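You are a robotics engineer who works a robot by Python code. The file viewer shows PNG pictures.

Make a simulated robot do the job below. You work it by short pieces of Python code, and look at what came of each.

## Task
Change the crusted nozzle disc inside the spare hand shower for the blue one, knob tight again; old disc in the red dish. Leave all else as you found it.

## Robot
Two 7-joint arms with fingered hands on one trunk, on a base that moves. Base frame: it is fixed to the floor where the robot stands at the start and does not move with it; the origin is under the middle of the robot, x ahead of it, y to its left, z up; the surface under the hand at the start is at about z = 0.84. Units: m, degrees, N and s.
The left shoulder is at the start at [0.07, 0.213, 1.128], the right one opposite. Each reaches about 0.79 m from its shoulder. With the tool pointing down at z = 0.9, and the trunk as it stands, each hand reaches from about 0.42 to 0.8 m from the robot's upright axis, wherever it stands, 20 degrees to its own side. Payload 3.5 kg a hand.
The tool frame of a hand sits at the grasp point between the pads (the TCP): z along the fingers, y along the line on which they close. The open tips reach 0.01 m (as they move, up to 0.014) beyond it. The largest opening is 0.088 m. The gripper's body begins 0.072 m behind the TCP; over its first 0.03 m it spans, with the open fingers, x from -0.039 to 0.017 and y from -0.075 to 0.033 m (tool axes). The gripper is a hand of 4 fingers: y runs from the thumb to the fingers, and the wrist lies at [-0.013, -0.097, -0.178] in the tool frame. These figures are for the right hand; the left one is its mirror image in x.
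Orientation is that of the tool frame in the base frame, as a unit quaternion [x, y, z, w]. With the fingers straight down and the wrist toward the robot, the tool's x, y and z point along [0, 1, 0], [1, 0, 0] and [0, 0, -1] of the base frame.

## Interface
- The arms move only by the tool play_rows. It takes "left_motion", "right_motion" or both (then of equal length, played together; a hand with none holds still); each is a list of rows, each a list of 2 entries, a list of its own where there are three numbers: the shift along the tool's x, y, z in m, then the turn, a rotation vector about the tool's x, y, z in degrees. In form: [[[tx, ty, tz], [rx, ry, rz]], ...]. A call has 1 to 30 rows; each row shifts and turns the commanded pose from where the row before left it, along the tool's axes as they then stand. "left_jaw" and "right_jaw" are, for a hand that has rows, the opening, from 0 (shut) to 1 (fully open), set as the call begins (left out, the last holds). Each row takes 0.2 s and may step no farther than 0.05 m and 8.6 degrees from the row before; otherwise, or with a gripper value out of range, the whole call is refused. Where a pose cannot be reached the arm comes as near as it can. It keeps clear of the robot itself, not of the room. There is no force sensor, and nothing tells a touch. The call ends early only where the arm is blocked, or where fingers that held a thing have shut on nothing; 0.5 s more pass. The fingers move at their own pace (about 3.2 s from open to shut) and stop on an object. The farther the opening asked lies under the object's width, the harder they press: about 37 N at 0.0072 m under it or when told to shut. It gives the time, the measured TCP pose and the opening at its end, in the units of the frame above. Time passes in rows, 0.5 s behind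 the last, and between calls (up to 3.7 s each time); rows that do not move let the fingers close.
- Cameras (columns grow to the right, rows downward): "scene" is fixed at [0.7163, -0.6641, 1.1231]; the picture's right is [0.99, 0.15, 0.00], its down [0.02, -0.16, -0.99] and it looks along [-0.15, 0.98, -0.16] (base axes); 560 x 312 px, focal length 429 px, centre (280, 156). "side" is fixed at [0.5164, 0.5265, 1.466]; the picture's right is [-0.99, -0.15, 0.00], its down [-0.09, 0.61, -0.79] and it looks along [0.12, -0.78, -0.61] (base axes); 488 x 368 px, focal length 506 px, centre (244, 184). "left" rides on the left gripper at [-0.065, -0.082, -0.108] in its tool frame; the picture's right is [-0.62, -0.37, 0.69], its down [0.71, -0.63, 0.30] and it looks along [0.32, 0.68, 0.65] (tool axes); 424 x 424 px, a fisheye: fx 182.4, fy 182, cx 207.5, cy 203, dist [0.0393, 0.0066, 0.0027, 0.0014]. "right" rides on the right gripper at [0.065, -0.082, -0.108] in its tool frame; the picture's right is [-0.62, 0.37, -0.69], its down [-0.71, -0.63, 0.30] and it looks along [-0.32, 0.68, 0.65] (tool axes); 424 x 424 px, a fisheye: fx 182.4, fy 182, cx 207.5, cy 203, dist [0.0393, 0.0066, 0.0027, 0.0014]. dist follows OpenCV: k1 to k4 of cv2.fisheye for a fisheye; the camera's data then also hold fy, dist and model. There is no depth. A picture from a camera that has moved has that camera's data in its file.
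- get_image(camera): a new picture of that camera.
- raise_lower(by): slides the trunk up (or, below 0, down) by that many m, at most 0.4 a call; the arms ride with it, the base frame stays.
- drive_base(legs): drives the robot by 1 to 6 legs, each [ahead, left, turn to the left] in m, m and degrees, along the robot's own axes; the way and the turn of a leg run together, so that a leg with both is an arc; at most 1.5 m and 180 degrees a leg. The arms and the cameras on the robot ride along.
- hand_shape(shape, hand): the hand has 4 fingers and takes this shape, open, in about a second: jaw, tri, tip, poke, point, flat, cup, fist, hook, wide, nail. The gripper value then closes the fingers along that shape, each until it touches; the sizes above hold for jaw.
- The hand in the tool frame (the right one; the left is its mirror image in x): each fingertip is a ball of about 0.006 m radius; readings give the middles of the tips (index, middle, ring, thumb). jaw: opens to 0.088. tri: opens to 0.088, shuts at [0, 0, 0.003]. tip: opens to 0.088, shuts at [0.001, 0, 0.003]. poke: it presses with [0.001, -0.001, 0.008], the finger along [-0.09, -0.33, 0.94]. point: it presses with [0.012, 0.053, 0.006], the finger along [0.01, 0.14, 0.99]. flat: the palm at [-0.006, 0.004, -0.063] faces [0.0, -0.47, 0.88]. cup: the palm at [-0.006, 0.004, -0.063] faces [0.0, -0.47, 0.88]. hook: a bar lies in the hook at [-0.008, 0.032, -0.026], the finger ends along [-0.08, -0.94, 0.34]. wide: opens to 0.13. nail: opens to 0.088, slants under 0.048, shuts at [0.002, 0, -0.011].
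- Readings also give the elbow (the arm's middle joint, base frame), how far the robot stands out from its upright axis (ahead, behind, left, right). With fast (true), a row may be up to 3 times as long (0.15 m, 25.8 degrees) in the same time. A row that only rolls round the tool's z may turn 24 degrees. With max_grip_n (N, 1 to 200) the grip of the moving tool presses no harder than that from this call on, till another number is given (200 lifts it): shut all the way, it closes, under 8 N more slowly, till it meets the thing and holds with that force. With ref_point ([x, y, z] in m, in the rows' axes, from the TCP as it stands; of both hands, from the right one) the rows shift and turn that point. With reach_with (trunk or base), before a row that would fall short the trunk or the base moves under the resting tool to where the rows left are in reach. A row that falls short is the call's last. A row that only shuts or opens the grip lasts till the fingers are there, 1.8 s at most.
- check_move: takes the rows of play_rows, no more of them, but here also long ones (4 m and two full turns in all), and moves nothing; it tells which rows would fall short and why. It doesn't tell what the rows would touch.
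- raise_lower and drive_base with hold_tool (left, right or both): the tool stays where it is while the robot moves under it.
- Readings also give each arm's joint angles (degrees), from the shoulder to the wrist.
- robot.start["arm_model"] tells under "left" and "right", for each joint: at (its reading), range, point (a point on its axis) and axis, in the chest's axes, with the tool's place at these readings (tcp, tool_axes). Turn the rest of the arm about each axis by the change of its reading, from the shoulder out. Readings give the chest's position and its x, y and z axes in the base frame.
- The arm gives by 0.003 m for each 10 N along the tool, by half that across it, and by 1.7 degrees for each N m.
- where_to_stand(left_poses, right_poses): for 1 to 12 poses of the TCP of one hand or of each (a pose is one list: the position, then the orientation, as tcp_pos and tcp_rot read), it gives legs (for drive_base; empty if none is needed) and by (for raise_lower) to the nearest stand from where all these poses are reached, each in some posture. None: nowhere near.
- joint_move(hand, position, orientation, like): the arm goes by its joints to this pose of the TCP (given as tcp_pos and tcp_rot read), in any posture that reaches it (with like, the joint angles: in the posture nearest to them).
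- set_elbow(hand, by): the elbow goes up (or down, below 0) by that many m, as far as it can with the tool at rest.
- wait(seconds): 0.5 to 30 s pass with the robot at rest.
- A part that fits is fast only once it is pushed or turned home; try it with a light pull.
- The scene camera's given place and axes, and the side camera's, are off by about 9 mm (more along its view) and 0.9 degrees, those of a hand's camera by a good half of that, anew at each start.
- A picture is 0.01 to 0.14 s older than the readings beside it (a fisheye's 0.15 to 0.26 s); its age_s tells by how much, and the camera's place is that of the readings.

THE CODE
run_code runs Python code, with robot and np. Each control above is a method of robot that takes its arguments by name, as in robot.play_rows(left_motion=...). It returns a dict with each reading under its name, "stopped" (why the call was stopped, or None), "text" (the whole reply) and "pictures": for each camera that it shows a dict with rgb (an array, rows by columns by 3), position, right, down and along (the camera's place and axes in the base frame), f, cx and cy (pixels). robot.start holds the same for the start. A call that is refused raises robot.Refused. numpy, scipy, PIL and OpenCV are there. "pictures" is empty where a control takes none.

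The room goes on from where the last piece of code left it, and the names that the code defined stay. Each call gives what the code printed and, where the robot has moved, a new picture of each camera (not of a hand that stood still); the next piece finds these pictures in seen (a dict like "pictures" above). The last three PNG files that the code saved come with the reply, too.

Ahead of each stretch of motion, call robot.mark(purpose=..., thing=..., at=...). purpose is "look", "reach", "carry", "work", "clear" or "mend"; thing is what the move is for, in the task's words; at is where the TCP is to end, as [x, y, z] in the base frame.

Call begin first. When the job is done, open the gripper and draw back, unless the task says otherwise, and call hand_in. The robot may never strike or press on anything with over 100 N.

Request:
begin()

```text
The code runs in /workdir/runs/start0.
t: 0.0
left_tcp_pos: [0.5149, 0.226, 1.0956]
left_tcp_rot: [0.707, 0.707, 0.0, 0.0]
left_finger_gap: 0.0874
left_shape: jaw
left_fingertips: [[-0.0048, 0.0487, 0.0024], [0.0084, 0.0502, 0.0025], [0.0232, 0.0503, 0.0004], [-0.0001, -0.0502, 0.0009]]
left_joint angles: [143.8, 44.2, 61.2, 107.5, 70.3, -6.3, -28.6]
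left_elbow: [0.2185, 0.4002, 1.3051]
right_tcp_pos: [0.5462, -0.2067, 1.105]
right_tcp_rot: [0.707, 0.707, -0.001, 0.0]
right_finger_gap: 0.0877
right_shape: jaw
right_fingertips: [[0.0052, 0.0492, 0.0014], [-0.0087, 0.05, 0.0034], [-0.0233, 0.0505, -0.0004], [-0.0001, -0.0499, 0.0012]]
right_joint angles: [143.9, 36.1, 56.2, 98.8, 64.6, -9.9, -29.1]
right_elbow: [0.2318, -0.3673, 1.3225]
trunk travel left (down, up): [-0.691, 0.149]
robot x, y, heading: [0.0001, -0.0, -0.1]
stands out: [0.61, 0.265, 0.475, 0.444]
chest position: [0.0041, 0.0002, 1.1277]
chest axes: [[1.0, 0.0, -0.003], [0.0, 1.0, -0.0001], [0.003, 0.0001, 1.0]]
at 0 s; pictures: scene, right, left, side
```

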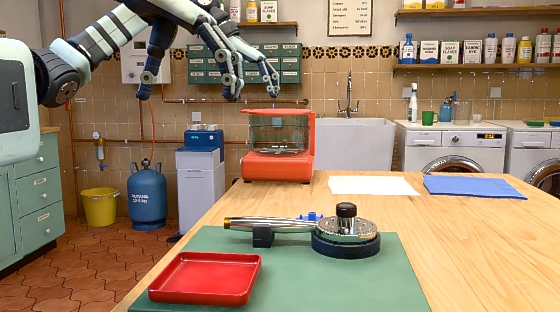

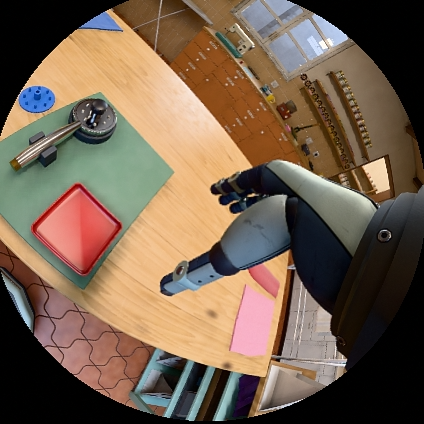

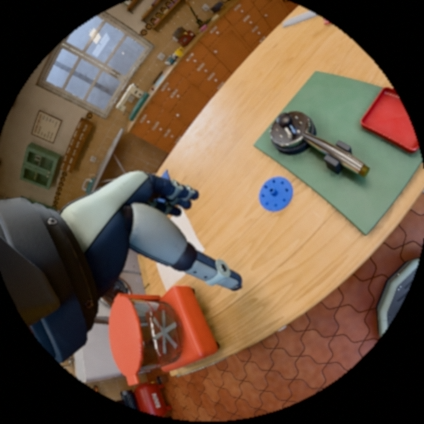

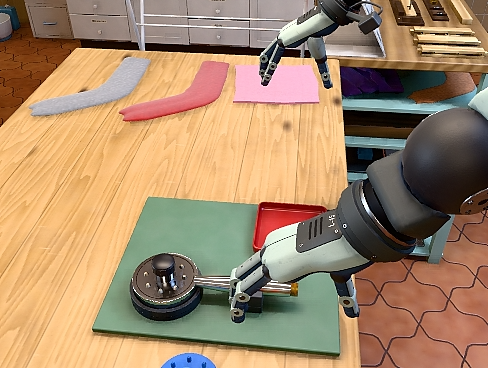

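```python
from PIL import Image
import cv2, json
print(robot.start.keys())
P=robot.start['pictures']
for k,v in P.items():
    print(k,{a:(b if a!='rgb' else b.shape) for a,b in v.items()})
print(robot.start['arm_model'])
def crop(pic,box,s,name):
    im=Image.fromarray(np.asarray(pic['rgb']).astype(np.uint8)).crop(box)
    im=im.resize((im.width*s,im.height*s),Image.LANCZOS); im.save(name)
crop(P['scene'],(210,180,400,280),6,'a.png')
crop(P['side'],(110,230,310,368),6,'b.png')
crop(P['right'],(0,70,140,190),7,'c.png')
```

```text
dict_keys(['stopped', 'text', 't', 'left_tcp_pos', 'left_tcp_rot', 'left_finger_gap', 'left_shape', 'left_fingertips', 'left_joint angles', 'left_elbow', 'right_tcp_pos', 'right_tcp_rot', 'right_finger_gap', 'right_shape', 'right_fingertips', 'right_joint angles', 'right_elbow', 'trunk travel left (down, up)', 'robot x, y, heading', 'stands out', 'chest position', 'chest axes', 'pictures', 'arm_model'])
scene {'position': array([ 0.7163, -0.6641,  1.1231]), 'right': array([0.9888, 0.1493, 0.    ]), 'down': array([ 0.0237, -0.1567, -0.9874]), 'along': array([-0.1475,  0.9763, -0.1585]), 'f': 428.6, 'cx': 280.0, 'cy': 156.0, 'age_s': 0.057, 'rgb': (312, 560, 3)}
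right {'position': array([ 0.4628, -0.1422,  1.2128]), 'right': array([ 0.3686, -0.6204,  0.6923]), 'down': array([-0.6309, -0.7139, -0.3038]), 'along': array([ 0.6827, -0.3248, -0.6547]), 'f': 182.4, 'cx': 207.5, 'cy': 203.0, 'fy': 182.0, 'dist': array([0.0393, 0.0066, 0.0027, 0.0014]), 'model': 'fisheye', 'age_s': 0.156, 'rgb': (424, 424, 3)}
left {'position': array([0.4307, 0.1606, 1.2036]), 'right': array([-0.3684, -0.6203, -0.6925]), 'down': array([-0.63  ,  0.7143, -0.3048]), 'along': array([ 0.6837,  0.324 , -0.6539]), 'f': 182.4, 'cx': 207.5, 'cy': 203.0, 'fy': 182.0, 'dist': array([0.0393, 0.0066, 0.0027, 0.0014]), 'model': 'fisheye', 'age_s': 0.245, 'rgb': (424, 424, 3)}
side {'position': array([0.5164, 0.5265, 1.466 ]), 'right': array([-0.9886, -0.1508,  0.    ]), 'down': array([-0.0923,  0.6051, -0.7908]), 'along': array([ 0.1193, -0.7818, -0.6121]), 'f': 505.5, 'cx': 244.0, 'cy': 184.0, 'age_s': 0.037, 'rgb': (368, 488, 3)}
{'left': {'at': [143.79, 44.21, 61.17, 107.54, 70.29, -6.28, -28.6], 'range': [[-66.0, 170.0], [-23.0, 147.0], [-147.0, 147.0], [2.0, 144.0], [-84.0, 84.0], [-115.0, 115.0], [-172.0, 172.0]], 'point': [[0.0666, 0.1452, 0.0004], [0.0666, 0.2127, 0.0004], [0.1039, 0.2744, 0.0517], [0.2127, 0.4003, 0.1775], [0.361, 0.2348, 0.2011], [0.4101, 0.2386, 0.1481], [0.4435, 0.2386, 0.1044]], 'axis': [[0.0, -1.0, -0.0001], [-0.8086, -0.0001, 0.5883], [-0.4217, -0.6972, -0.5797], [0.5106, 0.3457, -0.7872], [0.6279, 0.4756, 0.6161], [0.3808, -0.8781, 0.2898], [-0.6061, -0.0003, 0.7954]], 'slides': [False, False, False, False, False, False, False], 'tcp': [0.508, 0.2261, -0.0292], 'tool_axes': [[0.0, 1.0, 0.0004], [1.0, 0.0, 0.0054], [0.0054, 0.0004, -1.0]]}, 'right': {'at': [143.95, 36.12, 56.17, 98.82, 64.61, -9.87, -29.13], 'range': [[-66.0, 170.0],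 [-23.0, 147.0], [-147.0, 147.0], [2.0, 144.0], [-84.0, 84.0], [-115.0, 115.0], [-172.0, 172.0]], 'point': [[0.0666, -0.1456, 0.0003], [0.0666, -0.2131, 0.0003], [0.1085, -0.2653, 0.0583], [0.2277, -0.3676, 0.1955], [0.39, -0.2146, 0.2077], [0.4418, -0.2206, 0.1576], [0.4751, -0.2206, 0.1138]], 'axis': [[0.0, -1.0, -0.0001], [0.8103, 0.0001, -0.5861], [0.4734, -0.5896, 0.6544], [-0.4807, 0.4497, 0.7528], [-0.5809, 0.4798, -0.6575], [-0.3873, -0.8734, -0.2951], [0.6057, 0.0003, -0.7957]], 'slides': [False, False, False, False, False, False, False], 'tcp': [0.5395, -0.2079, -0.0198], 'tool_axes': [[0.0, 1.0, 0.0003], [1.0, 0.0, 0.0049], [0.0049, 0.0003, -1.0]]}}
at 0 s; pictures: a.png, b.png, c.png
```

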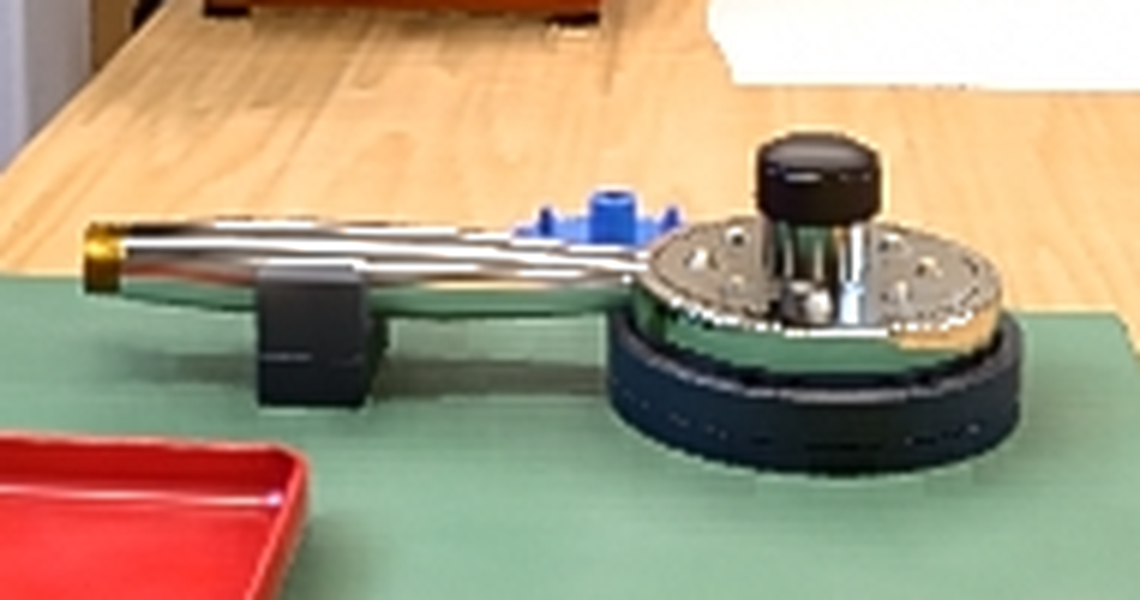

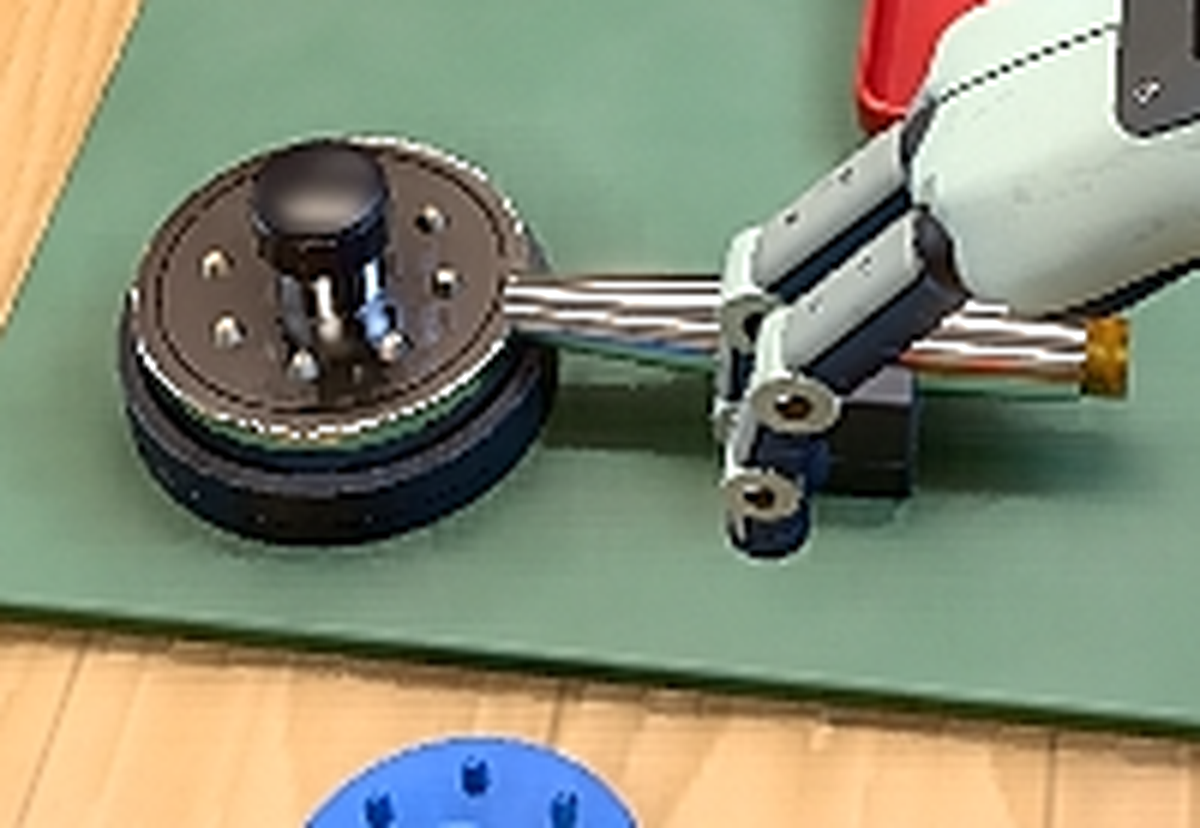

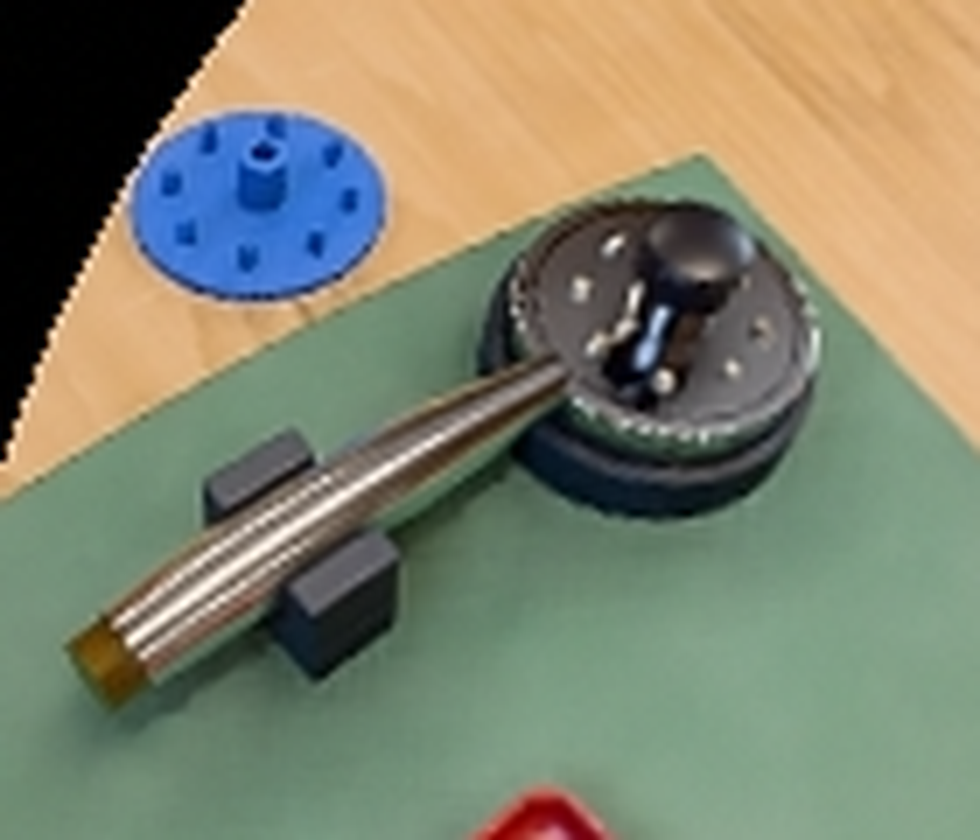

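```python
from scipy.spatial.transform import Rotation as R
def ray(pic,u,v):
    if pic.get('model')=='fisheye':
        K=np.array([[pic['f'],0,pic['cx']],[0,pic['fy'],pic['cy']],[0,0,1.]])
        xd=(u-pic['cx'])/pic['f']; yd=(v-pic['cy'])/pic['fy']
        td=np.hypot(xd,yd); k=pic['dist']; t=td
        for i in range(20):
            t=t-(t*(1+k[0]*t**2+k[1]*t**4+k[2]*t**6+k[3]*t**8)-td)/(1+3*k[0]*t**2+5*k[1]*t**4+7*k[2]*t**6+9*k[3]*t**8)
        s=np.sin(t)/max(td,1e-9); d=np.array([xd*s,yd*s,np.cos(t)])
    else:
        d=np.array([(u-pic['cx'])/pic['f'],(v-pic['cy'])/pic['f'],1.])
    w=d[0]*np.array(pic['right'])+d[1]*np.array(pic['down'])+d[2]*np.array(pic['along'])
    return np.array(pic['position'],float),w/np.linalg.norm(w)
def proj(pic,X):
    X=np.atleast_2d(X)-np.array(pic['position'])
    x=X@np.array(pic['right']);y=X@np.array(pic['down']);z=X@np.array(pic['along'])
    if pic.get('model')=='fisheye':
        r=np.hypot(x,y);t=np.arctan2(r,z);k=pic['dist']
        td=t*(1+k[0]*t**2+k[1]*t**4+k[2]*t**6+k[3]*t**8)
        return np.stack([pic['cx']+pic['f']*td*x/r,pic['cy']+pic['fy']*td*y/r],1)
    return np.stack([pic['cx']+pic['f']*x/z,pic['cy']+pic['f']*y/z],1)
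def onz(pic,u,v,z):
    o,d=ray(pic,u,v); return o+d*(z-o[2])/d[2]
def tri(obs):
    A=np.zeros((3,3));b=np.zeros(3);rs=[ray(*o) for o in obs]
    for o,d in rs:
        M=np.eye(3)-np.outer(d,d);A+=M;b+=M@o
    X=np.linalg.solve(A,b)
    return X,[np.linalg.norm(np.cross(X-o,d)).round(4) for o,d in rs]
def avg(cam,n=6):
    ps=[robot.get_image(camera=cam)['pictures'][cam] for i in range(n)]
    p=dict(ps[-1]); p['rgb']=np.mean([q['rgb'].astype(float) for q in ps],0).round().astype(np.uint8); return p
r=robot.get_image(camera='left'); print(r.keys(), r['text'])
A0={c:avg(c) for c in ['scene','side','left','right']}
crop(A0['left'],(240,90,390,230),7,'a.png')
crop(A0['right'],(0,70,190,300),5,'b.png')
crop(A0['scene'],(120,180,440,312),4,'c.png')
```

```text
dict_keys(['stopped', 'text', 'taken', 'pictures']) taken
at 0 s; pictures: a.png, b.png, c.png
```

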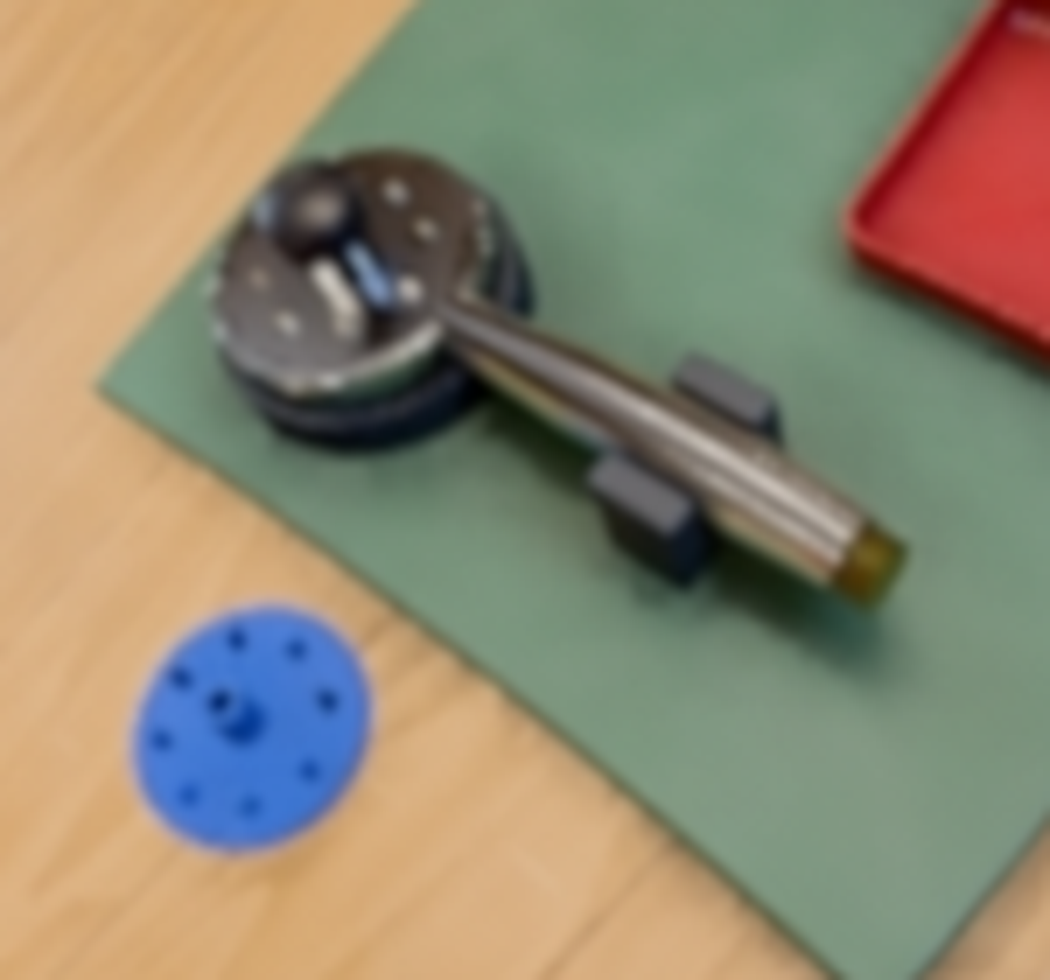

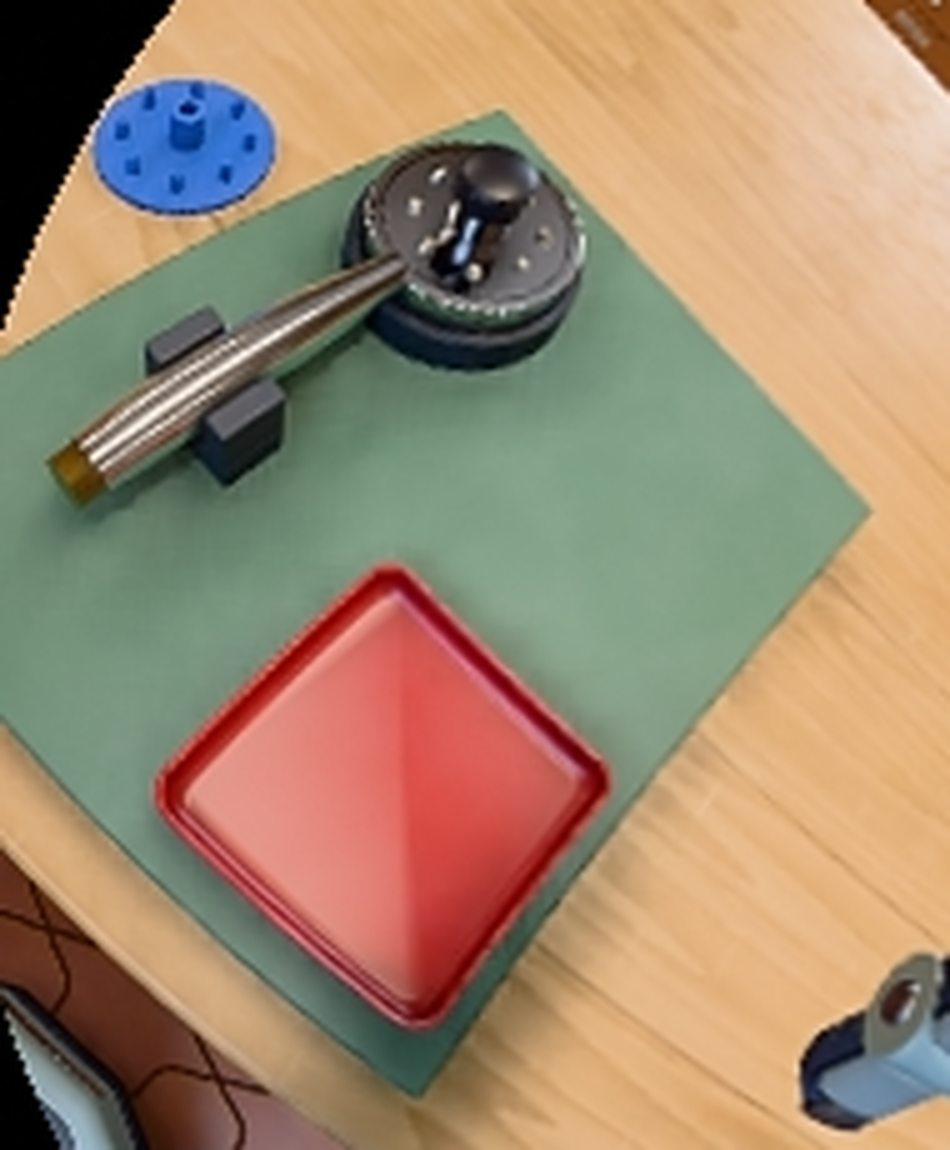

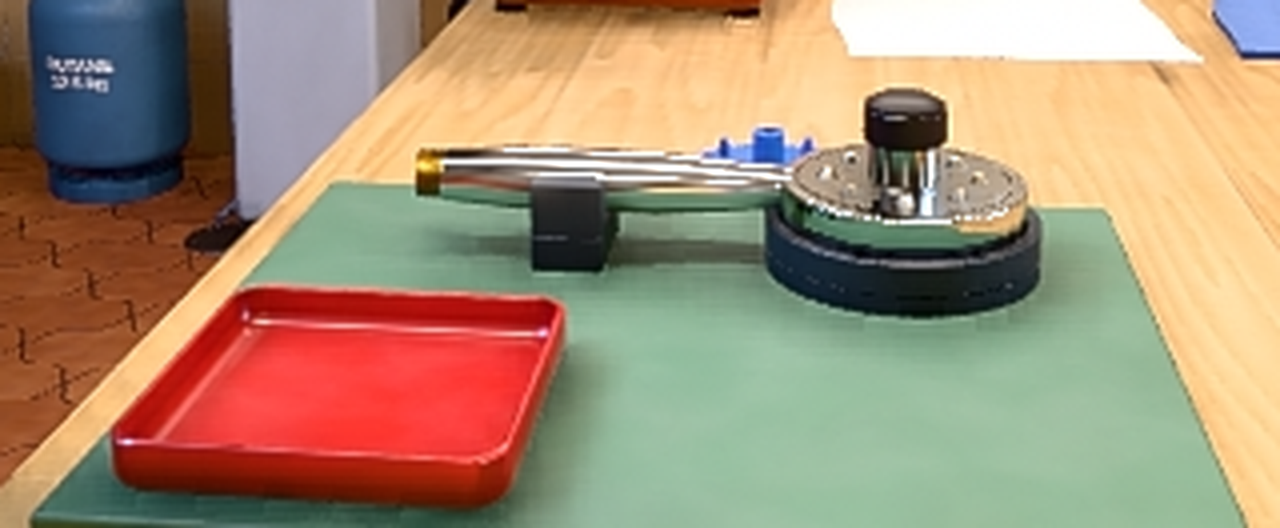

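```python
S,D,L,Rr=A0['scene'],A0['side'],A0['left'],A0['right']
pts={'knobtop':[(S,346.3,205.3),(D,163.3,261.7),(Rr,100,105),(L,285,119.3)],
'mat++':[(S,396.3,232.3),(D,93,329),(Rr,100,92),(L,253.9,145)],
'mat+-':[(D,149,197),(Rr,174.4,172.4),(L,316,71)],
'mat-+':[(S,203,225.8),(D,339,353),(L,365,233)],
'mat--':[(S,128,310),(Rr,83,289)],
'hub':[(S,312,212.5),(Rr,37.6,91.9),(L,271.4,190.3)],
'brass':[(S,227,223.2),(D,294.5,289.5),(Rr,15.5,164.5),(L,364.3,170.7)],
'dish++':[(S,260.5,255),(D,253.5,249),(Rr,78,183),(L,361,122)],
'dish+-':[(S,247,294.5),(D,260,204),(Rr,121.5,226)],
'dish--':[(S,148.5,290),(Rr,83,275)],
'dish-+':[(S,181,252),(Rr,31.5,228.5)],
}
for k,v in pts.items():
    X,e=tri(v);print(k,X.round(4),e)
    if len(v)==4: print('   hands',tri(v[2:])[0].round(4),'fixed',tri(v[:2])[0].round(4))
```

```text
knobtop [0.7152 0.04   0.9249] [np.float64(0.0075), np.float64(0.0061), np.float64(0.0015), np.float64(0.0043)]
   hands [0.7181 0.0417 0.9191] fixed [0.7162 0.0369 0.9269]
mat++ [0.8061 0.12   0.8563] [np.float64(0.0095), np.float64(0.008), np.float64(0.0029), np.float64(0.0022)]
   hands [0.805  0.1222 0.8559] fixed [0.8074 0.1152 0.8563]
mat+- [ 0.8122 -0.181   0.8567] [np.float64(0.0052), np.float64(0.0043), np.float64(0.0076)]
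mat-+ [0.4534 0.1072 0.8588] [np.float64(0.0052), np.float64(0.0045), np.float64(0.0093)]
mat-- [ 0.4577 -0.1991  0.8485] [np.float64(0.0035), np.float64(0.0035)]
hub [0.6533 0.1777 0.87  ] [np.float64(0.0023), np.float64(0.0041), np.float64(0.0018)]
brass [0.5207 0.0333 0.8904] [np.float64(0.0033), np.float64(0.0043), np.float64(0.0018), np.float64(0.008)]
   hands [0.5252 0.0354 0.8846] fixed [0.5179 0.0299 0.8902]
dish++ [ 0.5942 -0.0583  0.8726] [np.float64(0.0008), np.float64(0.0046), np.float64(0.0024), np.float64(0.0058)]
   hands [ 0.5981 -0.0582  0.867 ] fixed [ 0.5927 -0.0602  0.8729]
dish+- [ 0.5977 -0.178   0.8697] [np.float64(0.0038), np.float64(0.0036), np.float64(0.0009)]
dish-- [ 0.477  -0.1815  0.868 ] [np.float64(0.0031), np.float64(0.0031)]
dish-+ [ 0.4744 -0.0669  0.8737] [np.float64(0.002), np.float64(0.002)]
at 0 s; pictures: none, as the robot has not moved
```

```python
R0=R.from_matrix(np.array([[0,1,0],[1,0,0],[0,0,-1.]]).T)
def Ryaw(psi,tilt=0): return R.from_euler('z',psi,degrees=True)*R0*R.from_euler('x',tilt,degrees=True)
st=robot.start
def rel(p0,r0,p1,r1):
    return [list(map(float,r0.inv().apply(np.array(p1)-np.array(p0)))),list(map(float,(r0.inv()*r1).as_rotvec(degrees=True)))]
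for hand in ['right','left']:
    p0=np.array(st[hand+'_tcp_pos']);r0=R.from_quat(st[hand+'_tcp_rot'])
    for sg in (1,-1):
        rows=[rel(p0,r0,[0.717,0.04,0.915],Ryaw(0))]+[[[0,0,0],[0,0,-10*sg]]]*22
        r=robot.check_move(**{hand+'_motion':rows}); print(hand,sg,r['text'])
print(r.keys())
```

```text
right 1 right hand would fall short: row 1, 2, 3, 4, 5, 6, 7, 8, 9, 10, 11, 12, 13, 14, 15, 16, 17, 18, 19, 20, 21, 22, 23 (row 1: joint 2 at its end (1 is at the shoulder); short by 0.027 m and 0.0 degrees; no clear posture reaches the last pose from here; it does with the base 0.212 m ahead and 0.212 to the left and the trunk moved by -0.15; with reach_with the robot looks for a place from which the rows are in reach)
right fingertips at the last pose, as now bent (base frame): [[0.682, 0.004, 0.914], [0.672, 0.014, 0.913], [0.663, 0.025, 0.916], [0.754, 0.071, 0.915]]
right -1 right hand would fall short: row 1, 2, 3, 4, 5, 6, 7, 8, 9, 10, 11, 12, 13, 14, 15, 16, 17, 18, 19, 20, 21, 22, 23 (row 1: joint 2 at its end (1 is at the shoulder); short by 0.027 m and 0.0 degrees; no clear posture reaches the last pose from here; it does with the base 0.3 m ahead and 0.0 to the left; with reach_with the robot looks for a place from which the rows are in reach)
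right fingertips at the last pose, as now bent (base frame): [[0.675, 0.067, 0.914], [0.683, 0.078, 0.913], [0.692, 0.089, 0.916], [0.754, 0.007, 0.915]]
left 1 left hand would fall short: row 5, 6, 7, 8, 9, 10, 11, 12, 13, 14, 15, 16, 17, 18, 19, 20, 21, 22, 23 (row 5: joint 2 at its end (1 is at the shoulder); short by 0.002 m and 11.0 degrees; no clear posture reaches the last pose from here; it does with the base 0.2 m ahead and 0.0 to the left; with reach_with the robot looks for a place from which the rows are in reach)
left fingertips at the last pose, as now bent (base frame): [[0.675, 0.013, 0.914], [0.683, 0.001, 0.913], [0.692, -0.009, 0.916], [0.754, 0.072, 0.915]]
left -1 left hand would fall short: row 6, 7, 8, 9, 10, 11, 12, 13, 14, 15, 16, 17, 18, 19, 20, 21, 22, 23 (row 6: the arm is stretched; short by 0.002 m and 5.0 degrees; no clear posture reaches the last pose from here; it does with the base 0.212 m ahead and -0.212 to the left; with reach_with the robot looks for a place from which the rows are in reach)
left fingertips at the last pose, as now bent (base frame): [[0.681, 0.076, 0.914], [0.671, 0.066, 0.913], [0.662, 0.055, 0.916], [0.754, 0.008, 0.915]]
dict_keys(['stopped', 'text', 'left hand would fall short', 'left fingertips at the last pose, as now bent (base frame)', 'pictures'])
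at 0 s; pictures: scene, side
```

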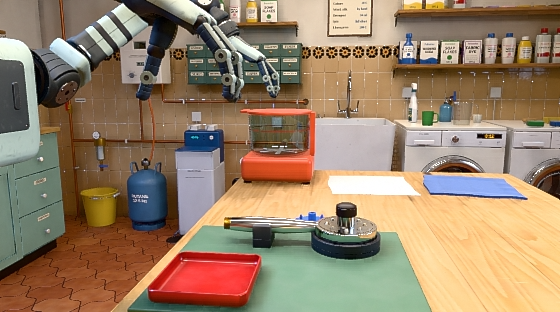

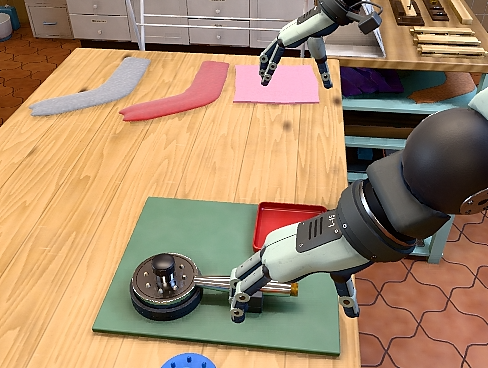

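```python
AM=st['arm_model']
def rodr(a,t):
    a=np.array(a)/np.linalg.norm(a);K=np.array([[0,-a[2],a[1]],[a[2],0,-a[0]],[-a[1],a[0],0]]);return np.eye(3)+np.sin(t)*K+(1-np.cos(t))*K@K
def fk(hand,q,full=False):
    m=AM[hand];Rm=np.eye(3);t=np.zeros(3);ax=[];pt=[]
    for i in range(7):
        a=np.array(m['axis'][i]);p=np.array(m['point'][i])
        ax.append(Rm@a);pt.append(Rm@p+t)
        Ri=rodr(a,np.radians(q[i]-m['at'][i]));t=t+Rm@(p-Ri@p);Rm=Rm@Ri
    P=Rm@np.array(m['tcp'])+t;Q=Rm@np.array(m['tool_axes']).T
    return (P,Q,np.array(ax),np.array(pt)) if full else (P,Q)
from scipy.optimize import least_squares
def ik(hand,P,Q,q0,margin=4):
    rg=np.array(AM[hand]['range']);lo=rg[:,0]+margin;hi=rg[:,1]-margin
    q=np.clip(np.array(q0,float),lo,hi)
    for it in range(60):
        p,r,ax,pt=fk(hand,q,True)
        e=np.r_[P-p,0.3*R.from_matrix(Q@r.T).as_rotvec()]
        if np.linalg.norm(e)<3e-4:break
        J=np.r_[np.cross(ax,p-pt).T,0.3*ax.T]
        free=np.ones(7,bool)
        for k in range(4):
            Jf=J*free;dq=Jf.T@np.linalg.solve(Jf@Jf.T+1e-4*np.eye(6),e)
            bad=((q<=lo+1e-6)&(dq<0))|((q>=hi-1e-6)&(dq>0))
            if not bad.any():break
            free&=~bad
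        dq=np.degrees(dq);dq*=min(1,10/max(1e-9,np.abs(dq).max()));q=np.clip(q+dq,lo,hi)
    return q,np.linalg.norm(e)
def yrange(hand,P,c):
    q,e=ik(hand,P,Ryaw(c).as_matrix(),AM[hand]['at'])
    if e>1e-3:return None
    out=[]
    for sg in(-1,1):
        qq=q.copy();ps=c
        while abs(ps-c)<200:
            q2,e=ik(hand,P,Ryaw(ps+10*sg).as_matrix(),qq)
            if e>1e-3:break
            qq=q2;ps+=10*sg
        out.append(ps)
    return out
for z in (-0.31,-0.21,-0.11):
  print('z',z)
  for x in (0.5,0.55,0.6,0.65):
    print(x,[ (y,yrange('right',np.array([x,y,z]),40)) for y in (-0.35,-0.25,-0.15,-0.05,0.04)])
print(robot.where_to_stand(right_poses=[[0.717,0.04,0.915]+list(map(float,Ryaw(p).as_quat())) for p in (-30,0,40,80,120)])['text'])
for u,v in [(0,252),(20,277),(60,310),(100,332),(200,365)]: print(onz(Rr,u,v,0.845).round(3))
for u,v in [(340,60),(345,150),(360,360)]: print(onz(D,u,v,0.845).round(3))
crop(A0['right'],(0,0,424,424),2,'a.png');crop(A0['left'],(0,0,424,424),2,'b.png')
```

```text
z -0.31
0.5 [(-0.35, [-160, 220]), (-0.25, [-160, 220]), (-0.15, [-110, 220]), (-0.05, [-60, 220]), (0.04, [-30, 150])]
0.55 [(-0.35, [-160, 110]), (-0.25, [-160, 140]), (-0.15, [-90, 150]), (-0.05, [-50, 140]), (0.04, [-30, 120])]
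0.6 [(-0.35, [-120, 70]), (-0.25, [-120, 100]), (-0.15, [-70, 100]), (-0.05, [-40, 100]), (0.04, [-50, 90])]
0.65 [(-0.35, [-90, 50]), (-0.25, [-90, 70]), (-0.15, [-50, 70]), (-0.05, [-30, 70]), (0.04, [-20, 60])]
z -0.21
0.5 [(-0.35, [-160, 210]), (-0.25, [-160, 220]), (-0.15, [-110, 220]), (-0.05, [-60, 220]), (0.04, [-30, 170])]
0.55 [(-0.35, [-160, 130]), (-0.25, [-160, 230]), (-0.15, [-90, 240]), (-0.05, [-50, 150]), (0.04, [-30, 130])]
0.6 [(-0.35, [-130, 80]), (-0.25, [-130, 110]), (-0.15, [-70, 110]), (-0.05, [-50, 110]), (0.04, [-20, 100])]
0.65 [(-0.35, [-100, 60]), (-0.25, [-100, 70]), (-0.15, [-60, 80]), (-0.05, [-30, 80]), (0.04, [-30, 70])]
z -0.11
0.5 [(-0.35, [-160, 220]), (-0.25, [-120, 230]), (-0.15, [-90, 240]), (-0.05, [-60, 220]), (0.04, [-30, 160])]
0.55 [(-0.35, [-160, 120]), (-0.25, [-100, 140]), (-0.15, [-80, 150]), (-0.05, [-50, 140]), (0.04, [-20, 130])]
0.6 [(-0.35, [-130, 80]), (-0.25, [-120, 100]), (-0.15, [-70, 110]), (-0.05, [-40, 110]), (0.04, [-20, 100])]
0.65 [(-0.35, [-100, 50]), (-0.25, [-90, 70]), (-0.15, [-50, 80]), (-0.05, [-30, 80]), (0.04, [0, 70])]
legs: [[0.15, 0.0, 0.0], [0.0, 0.0, 30.0]]
by: 0.0
[ 0.41  -0.049  0.845]
[ 0.404 -0.101  0.845]
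[ 0.405 -0.187  0.845]
[ 0.412 -0.269  0.845]
[ 0.438 -0.537  0.845]
[ 0.448 -0.898  0.845]
[ 0.436 -0.421  0.845]
[0.419 0.103 0.845]
at 0 s; pictures: scene, side, a.png, b.png
```

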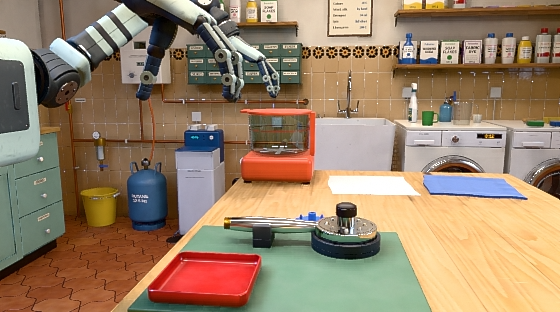

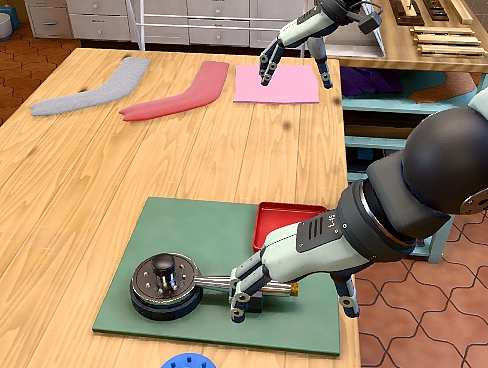

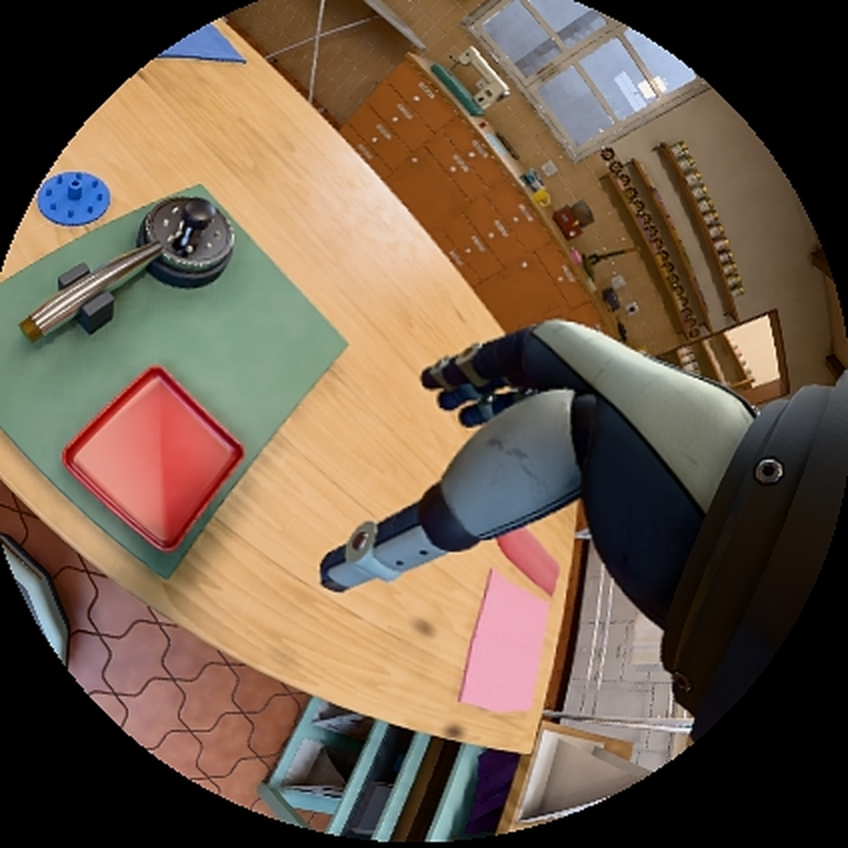

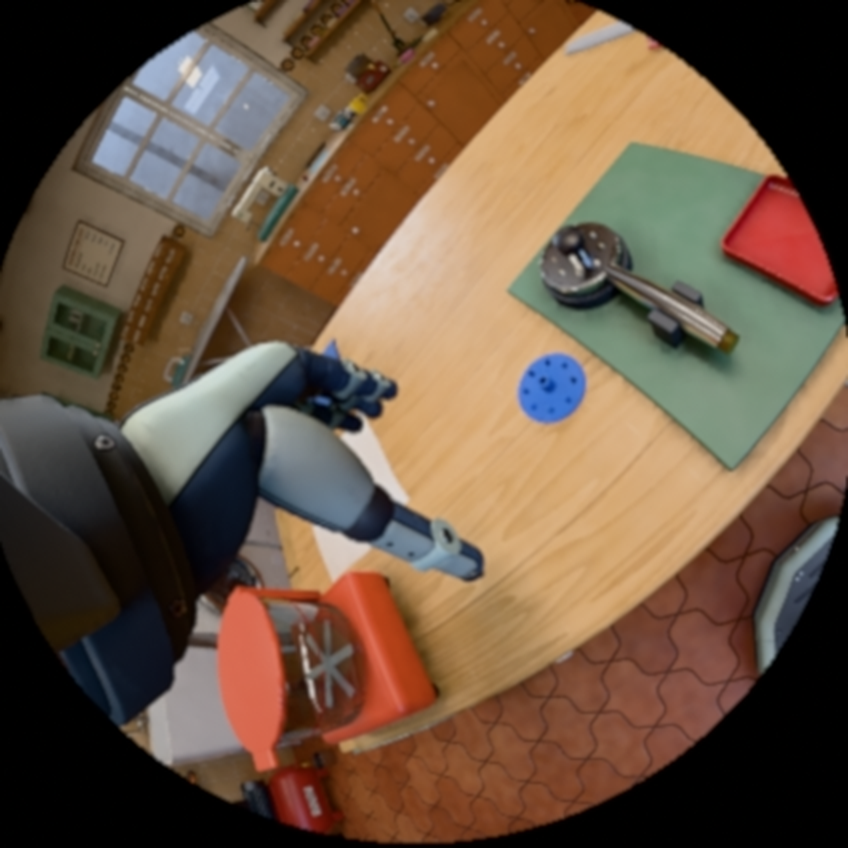

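```python
for z in (0.1,0.25,0.35):
    print(z,[onz(L,u,v,z)[:2].round(3).tolist() for u,v in [(380,335),(377,303),(388,276),(406,262),(418,258)]],[onz(Rr,u,v,z)[:2].round(3).tolist() for u,v in [(2,267),(22,285),(34,312),(33,332)]])
print('appliance', [onz(L,u,v,0.85).round(3).tolist() for u,v in [(192,288),(218,348)]], tri([(S,240,110),(L,131,380)]), tri([(S,315,110),(L,117,296)]))
print('handle?',onz(L,283,329,0.75))
print('chest front', [ (lambda o,d:(o+d*(y-o[1])/d[1]).round(3))(*ray(S,40,130)) for y in (-0.12,0,0.12)])
for bx,by,h in [(0.12,0,30),(0.10,0.03,25),(0.12,0.08,20),(0.12,0.12,15),(0.14,0.22,0),(0.10,0.0,30),(0.08,0.0,35)]:
    Rb=R.from_euler('z',h,degrees=True)
    out=[]
    for X,c in (([0.717,0.04,0.915],40),([0.653,0.178,0.86],40),([0.535,-0.12,0.87],0),([0.72,-0.1,0.87],30)):
        Pk=Rb.inv().apply(np.array(X)-[bx,by,1.128])
        yr=yrange('right',Pk,c-h); out.append(None if yr is None else [y+h for y in yr])
    print(bx,by,h,out)
```

```text
0.1 [[0.073, 0.266], [0.217, 0.186], [0.285, 0.061], [0.272, -0.052], [0.242, -0.11]] [[0.258, 0.082], [0.263, -0.051], [0.196, -0.179], [0.108, -0.232]]
0.25 [[0.122, 0.252], [0.246, 0.183], [0.305, 0.074], [0.293, -0.023], [0.267, -0.073]] [[0.286, 0.051], [0.29, -0.063], [0.232, -0.174], [0.156, -0.22]]
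0.35 [[0.154, 0.242], [0.265, 0.18], [0.318, 0.083], [0.308, -0.004], [0.285, -0.048]] [[0.304, 0.031], [0.308, -0.071], [0.256, -0.171], [0.188, -0.212]]
appliance [[0.622, 0.512, 0.85], [0.444, 0.507, 0.85]] (array([0.42638527, 0.52463011, 1.06242071]), [np.float64(0.0051), np.float64(0.0051)]) (array([0.62658363, 0.57198035, 1.05136553]), [np.float64(0.0084), np.float64(0.0084)])
handle? [0.41446601 0.38144951 0.75      ]
chest front [array([ 0.293, -0.12 ,  1.064]), array([0.199, 0.   , 1.051]), array([0.106, 0.12 , 1.037])]
0.12 0 30 [[-160, 240], [-50, 190], None, [-170, 230]]
0.1 0.03 25 [[-140, 170], [-40, 160], None, [-170, 230]]
0.12 0.08 20 [[-160, 240], [-50, 240], None, [-170, 230]]
0.12 0.12 15 [[-100, 180], [-50, 240], None, [-170, 230]]
0.14 0.22 0 [[-90, 130], [-60, 210], [-200, 190], [-140, 100]]
0.1 0.0 30 [[-150, 180], [-40, 170], None, [-170, 230]]
0.08 0.0 35 [[-150, 180], [-60, 170], None, [-170, 230]]
at 0 s; pictures: none, as the robot has not moved
```

```python
for bx,by,h,dz in [(0.11,0.04,25,0.0),(0.11,0.04,25,0.06),(0.11,0.08,20,0.06),(0.11,0.0,28,0.06),(0.11,0.12,20,0.06),(0.11,0.08,25,0.06)]:
    Rb=R.from_euler('z',h,degrees=True)
    out=[]
    for X,c in (([0.717,0.04,0.915],40),([0.653,0.178,0.86],40),([0.535,-0.12,0.865],110),([0.535,-0.12,0.93],110),([0.72,-0.1,0.87],30)):
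        Pk=Rb.inv().apply(np.array(X)-[bx,by,1.128+dz])
        yr=yrange('right',Pk,c-h); out.append(None if yr is None else [y+h for y in yr])
    print(bx,by,h,dz,out,(Rb.apply([0.515,0.226,0])+[bx,by,0]).round(3))
allp=[[0.717,0.04,0.915]+list(map(float,Ryaw(p).as_quat())) for p in (-60,0,60,120,150)]+[[0.653,0.178,0.86]+list(map(float,Ryaw(60).as_quat())),[0.535,-0.12,0.87]+list(map(float,Ryaw(60).as_quat()))]
print(robot.where_to_stand(right_poses=allp)['text'])
```

```text
0.11 0.04 25 0.0 [[-160, 240], [-50, 180], [60, 200], [60, 190], [-170, 230]] [0.481 0.462 0.   ]
0.11 0.04 25 0.06 [[-160, 240], [-50, 160], [40, 200], [60, 200], [-170, 230]] [0.481 0.462 0.   ]
0.11 0.08 20 0.06 [[-150, 170], [-50, 170], [20, 200], [40, 190], [-170, 230]] [0.517 0.469 0.   ]
0.11 0.0 28 0.06 [[-140, 180], [-40, 160], [50, 200], [70, 200], [-170, 230]] [0.459 0.441 0.   ]
0.11 0.12 20 0.06 [[-160, 240], [-70, 240], [0, 190], [30, 190], [-170, 230]] [0.517 0.509 0.   ]
0.11 0.08 25 0.06 [[-160, 240], [-60, 240], [30, 200], [50, 190], [-170, 230]] [0.481 0.502 0.   ]
legs: [[0.15, 0.075, 0.0], [0.0, 0.0, 30.0]]
by: 0.0
at 0 s; pictures: scene, side
```

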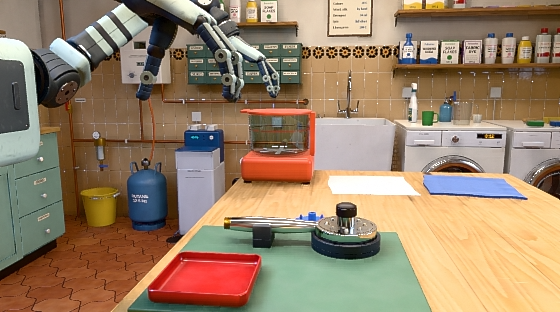

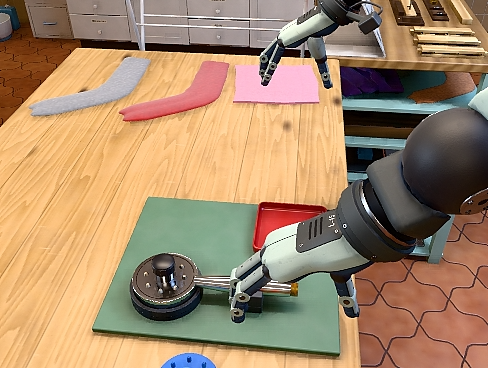

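```python
robot.mark(purpose='reach',thing='knob of the hand shower',at=[0.692,0.068,1.105])
st=robot.drive_base(legs=[[0.114,0.0,25]]);print(st['text'])
```

```text
t: 2.3
left_tcp_pos: [0.4832, 0.4418, 1.0952]
left_tcp_rot: [0.542, 0.841, -0.001, -0.001]
left_finger_gap: 0.0874
left_shape: jaw
left_fingertips: [[-0.0048, 0.0487, 0.0024], [0.0084, 0.0502, 0.0025], [0.0232, 0.0503, 0.0004], [-0.0001, -0.0502, 0.0009]]
left_joint angles: [143.8, 44.1, 61.2, 107.4, 70.3, -6.4, -28.7]
left_elbow: [0.1403, 0.4768, 1.3052]
right_tcp_pos: [0.692, 0.0601, 1.1053]
right_tcp_rot: [0.541, 0.841, 0.0, -0.001]
right_finger_gap: 0.0878
right_shape: jaw
right_fingertips: [[0.0052, 0.0492, 0.0014], [-0.0087, 0.05, 0.0034], [-0.0233, 0.0505, -0.0004], [-0.0001, -0.0499, 0.0012]]
right_joint angles: [144.0, 36.1, 56.2, 98.9, 64.7, -9.9, -29.1]
right_elbow: [0.4691, -0.2155, 1.3234]
trunk travel left (down, up): [-0.691, 0.149]
robot x, y, heading: [0.1125, 0.0229, 24.2]
stands out: [0.61, 0.265, 0.475, 0.444]
chest position: [0.112, 0.0247, 1.1279]
chest axes: [[0.9107, 0.413, -0.0031], [-0.413, 0.9107, -0.0002], [0.0028, 0.0015, 1.0]]
at 2 s; pictures: scene, right, left, side
```

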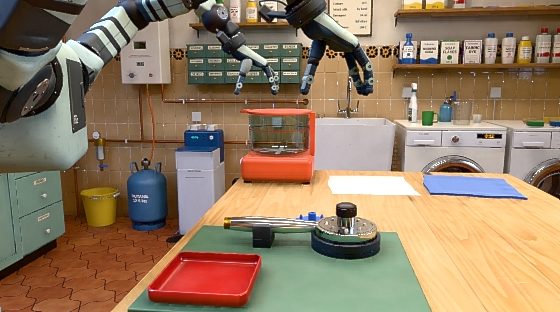

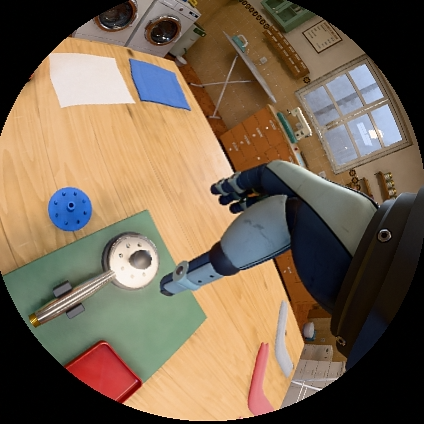

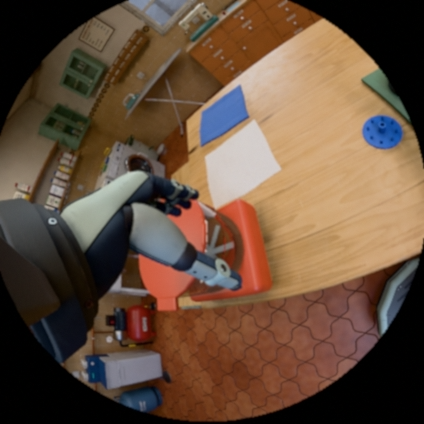

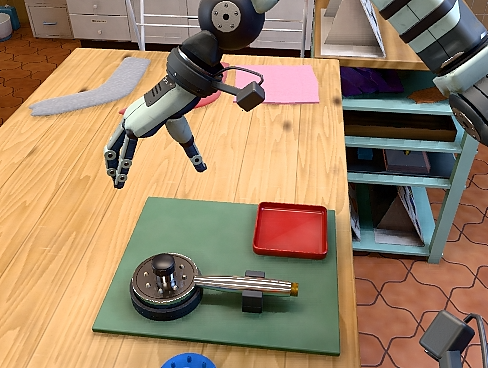

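```python
A1={c:avg(c) for c in ['scene','side','left','right']}; st0=robot.start; st1=st
crop(A1['right'],(20,175,220,345),6,'a.png')
crop(A1['side'],(110,230,230,340),9,'b.png')
crop(A1['scene'],(290,190,400,270),10,'c.png')
p0=np.array(st['right_tcp_pos']);r0=R.from_quat(st['right_tcp_rot'])
rows=[rel(p0,r0,[0.717,0.04,0.915],Ryaw(-60))]+[[[0,0,0],[0,0,-10]]]*28
print(robot.check_move(right_motion=rows)['text'])
rows=[rel(p0,r0,[0.717,0.04,0.915],Ryaw(0))]+[[[0,0,0],[0,0,10]]]*18
print(robot.check_move(right_motion=rows)['text'])
print(st['right_tcp_pos'],st['right_tcp_rot'],A1['right']['position'],A1['right']['right'],A1['right']['down'])
```

```text
every row is in reach
right fingertips at the last pose, as now bent (base frame): [[0.681, 0.003, 0.913], [0.672, 0.013, 0.912], [0.663, 0.024, 0.915], [0.754, 0.071, 0.914]]
every row is in reach
right fingertips at the last pose, as now bent (base frame): [[0.667, 0.034, 0.913], [0.666, 0.048, 0.912], [0.666, 0.062, 0.915], [0.766, 0.039, 0.914]]
[0.692, 0.0601, 1.1053] [0.541, 0.841, 0.0, -0.001] [0.5891 0.0873 1.2133] [ 0.594  -0.4109  0.6916] [-0.2795 -0.9116 -0.3016]
at 2 s; pictures: scene, side, a.png, b.png, c.png
```

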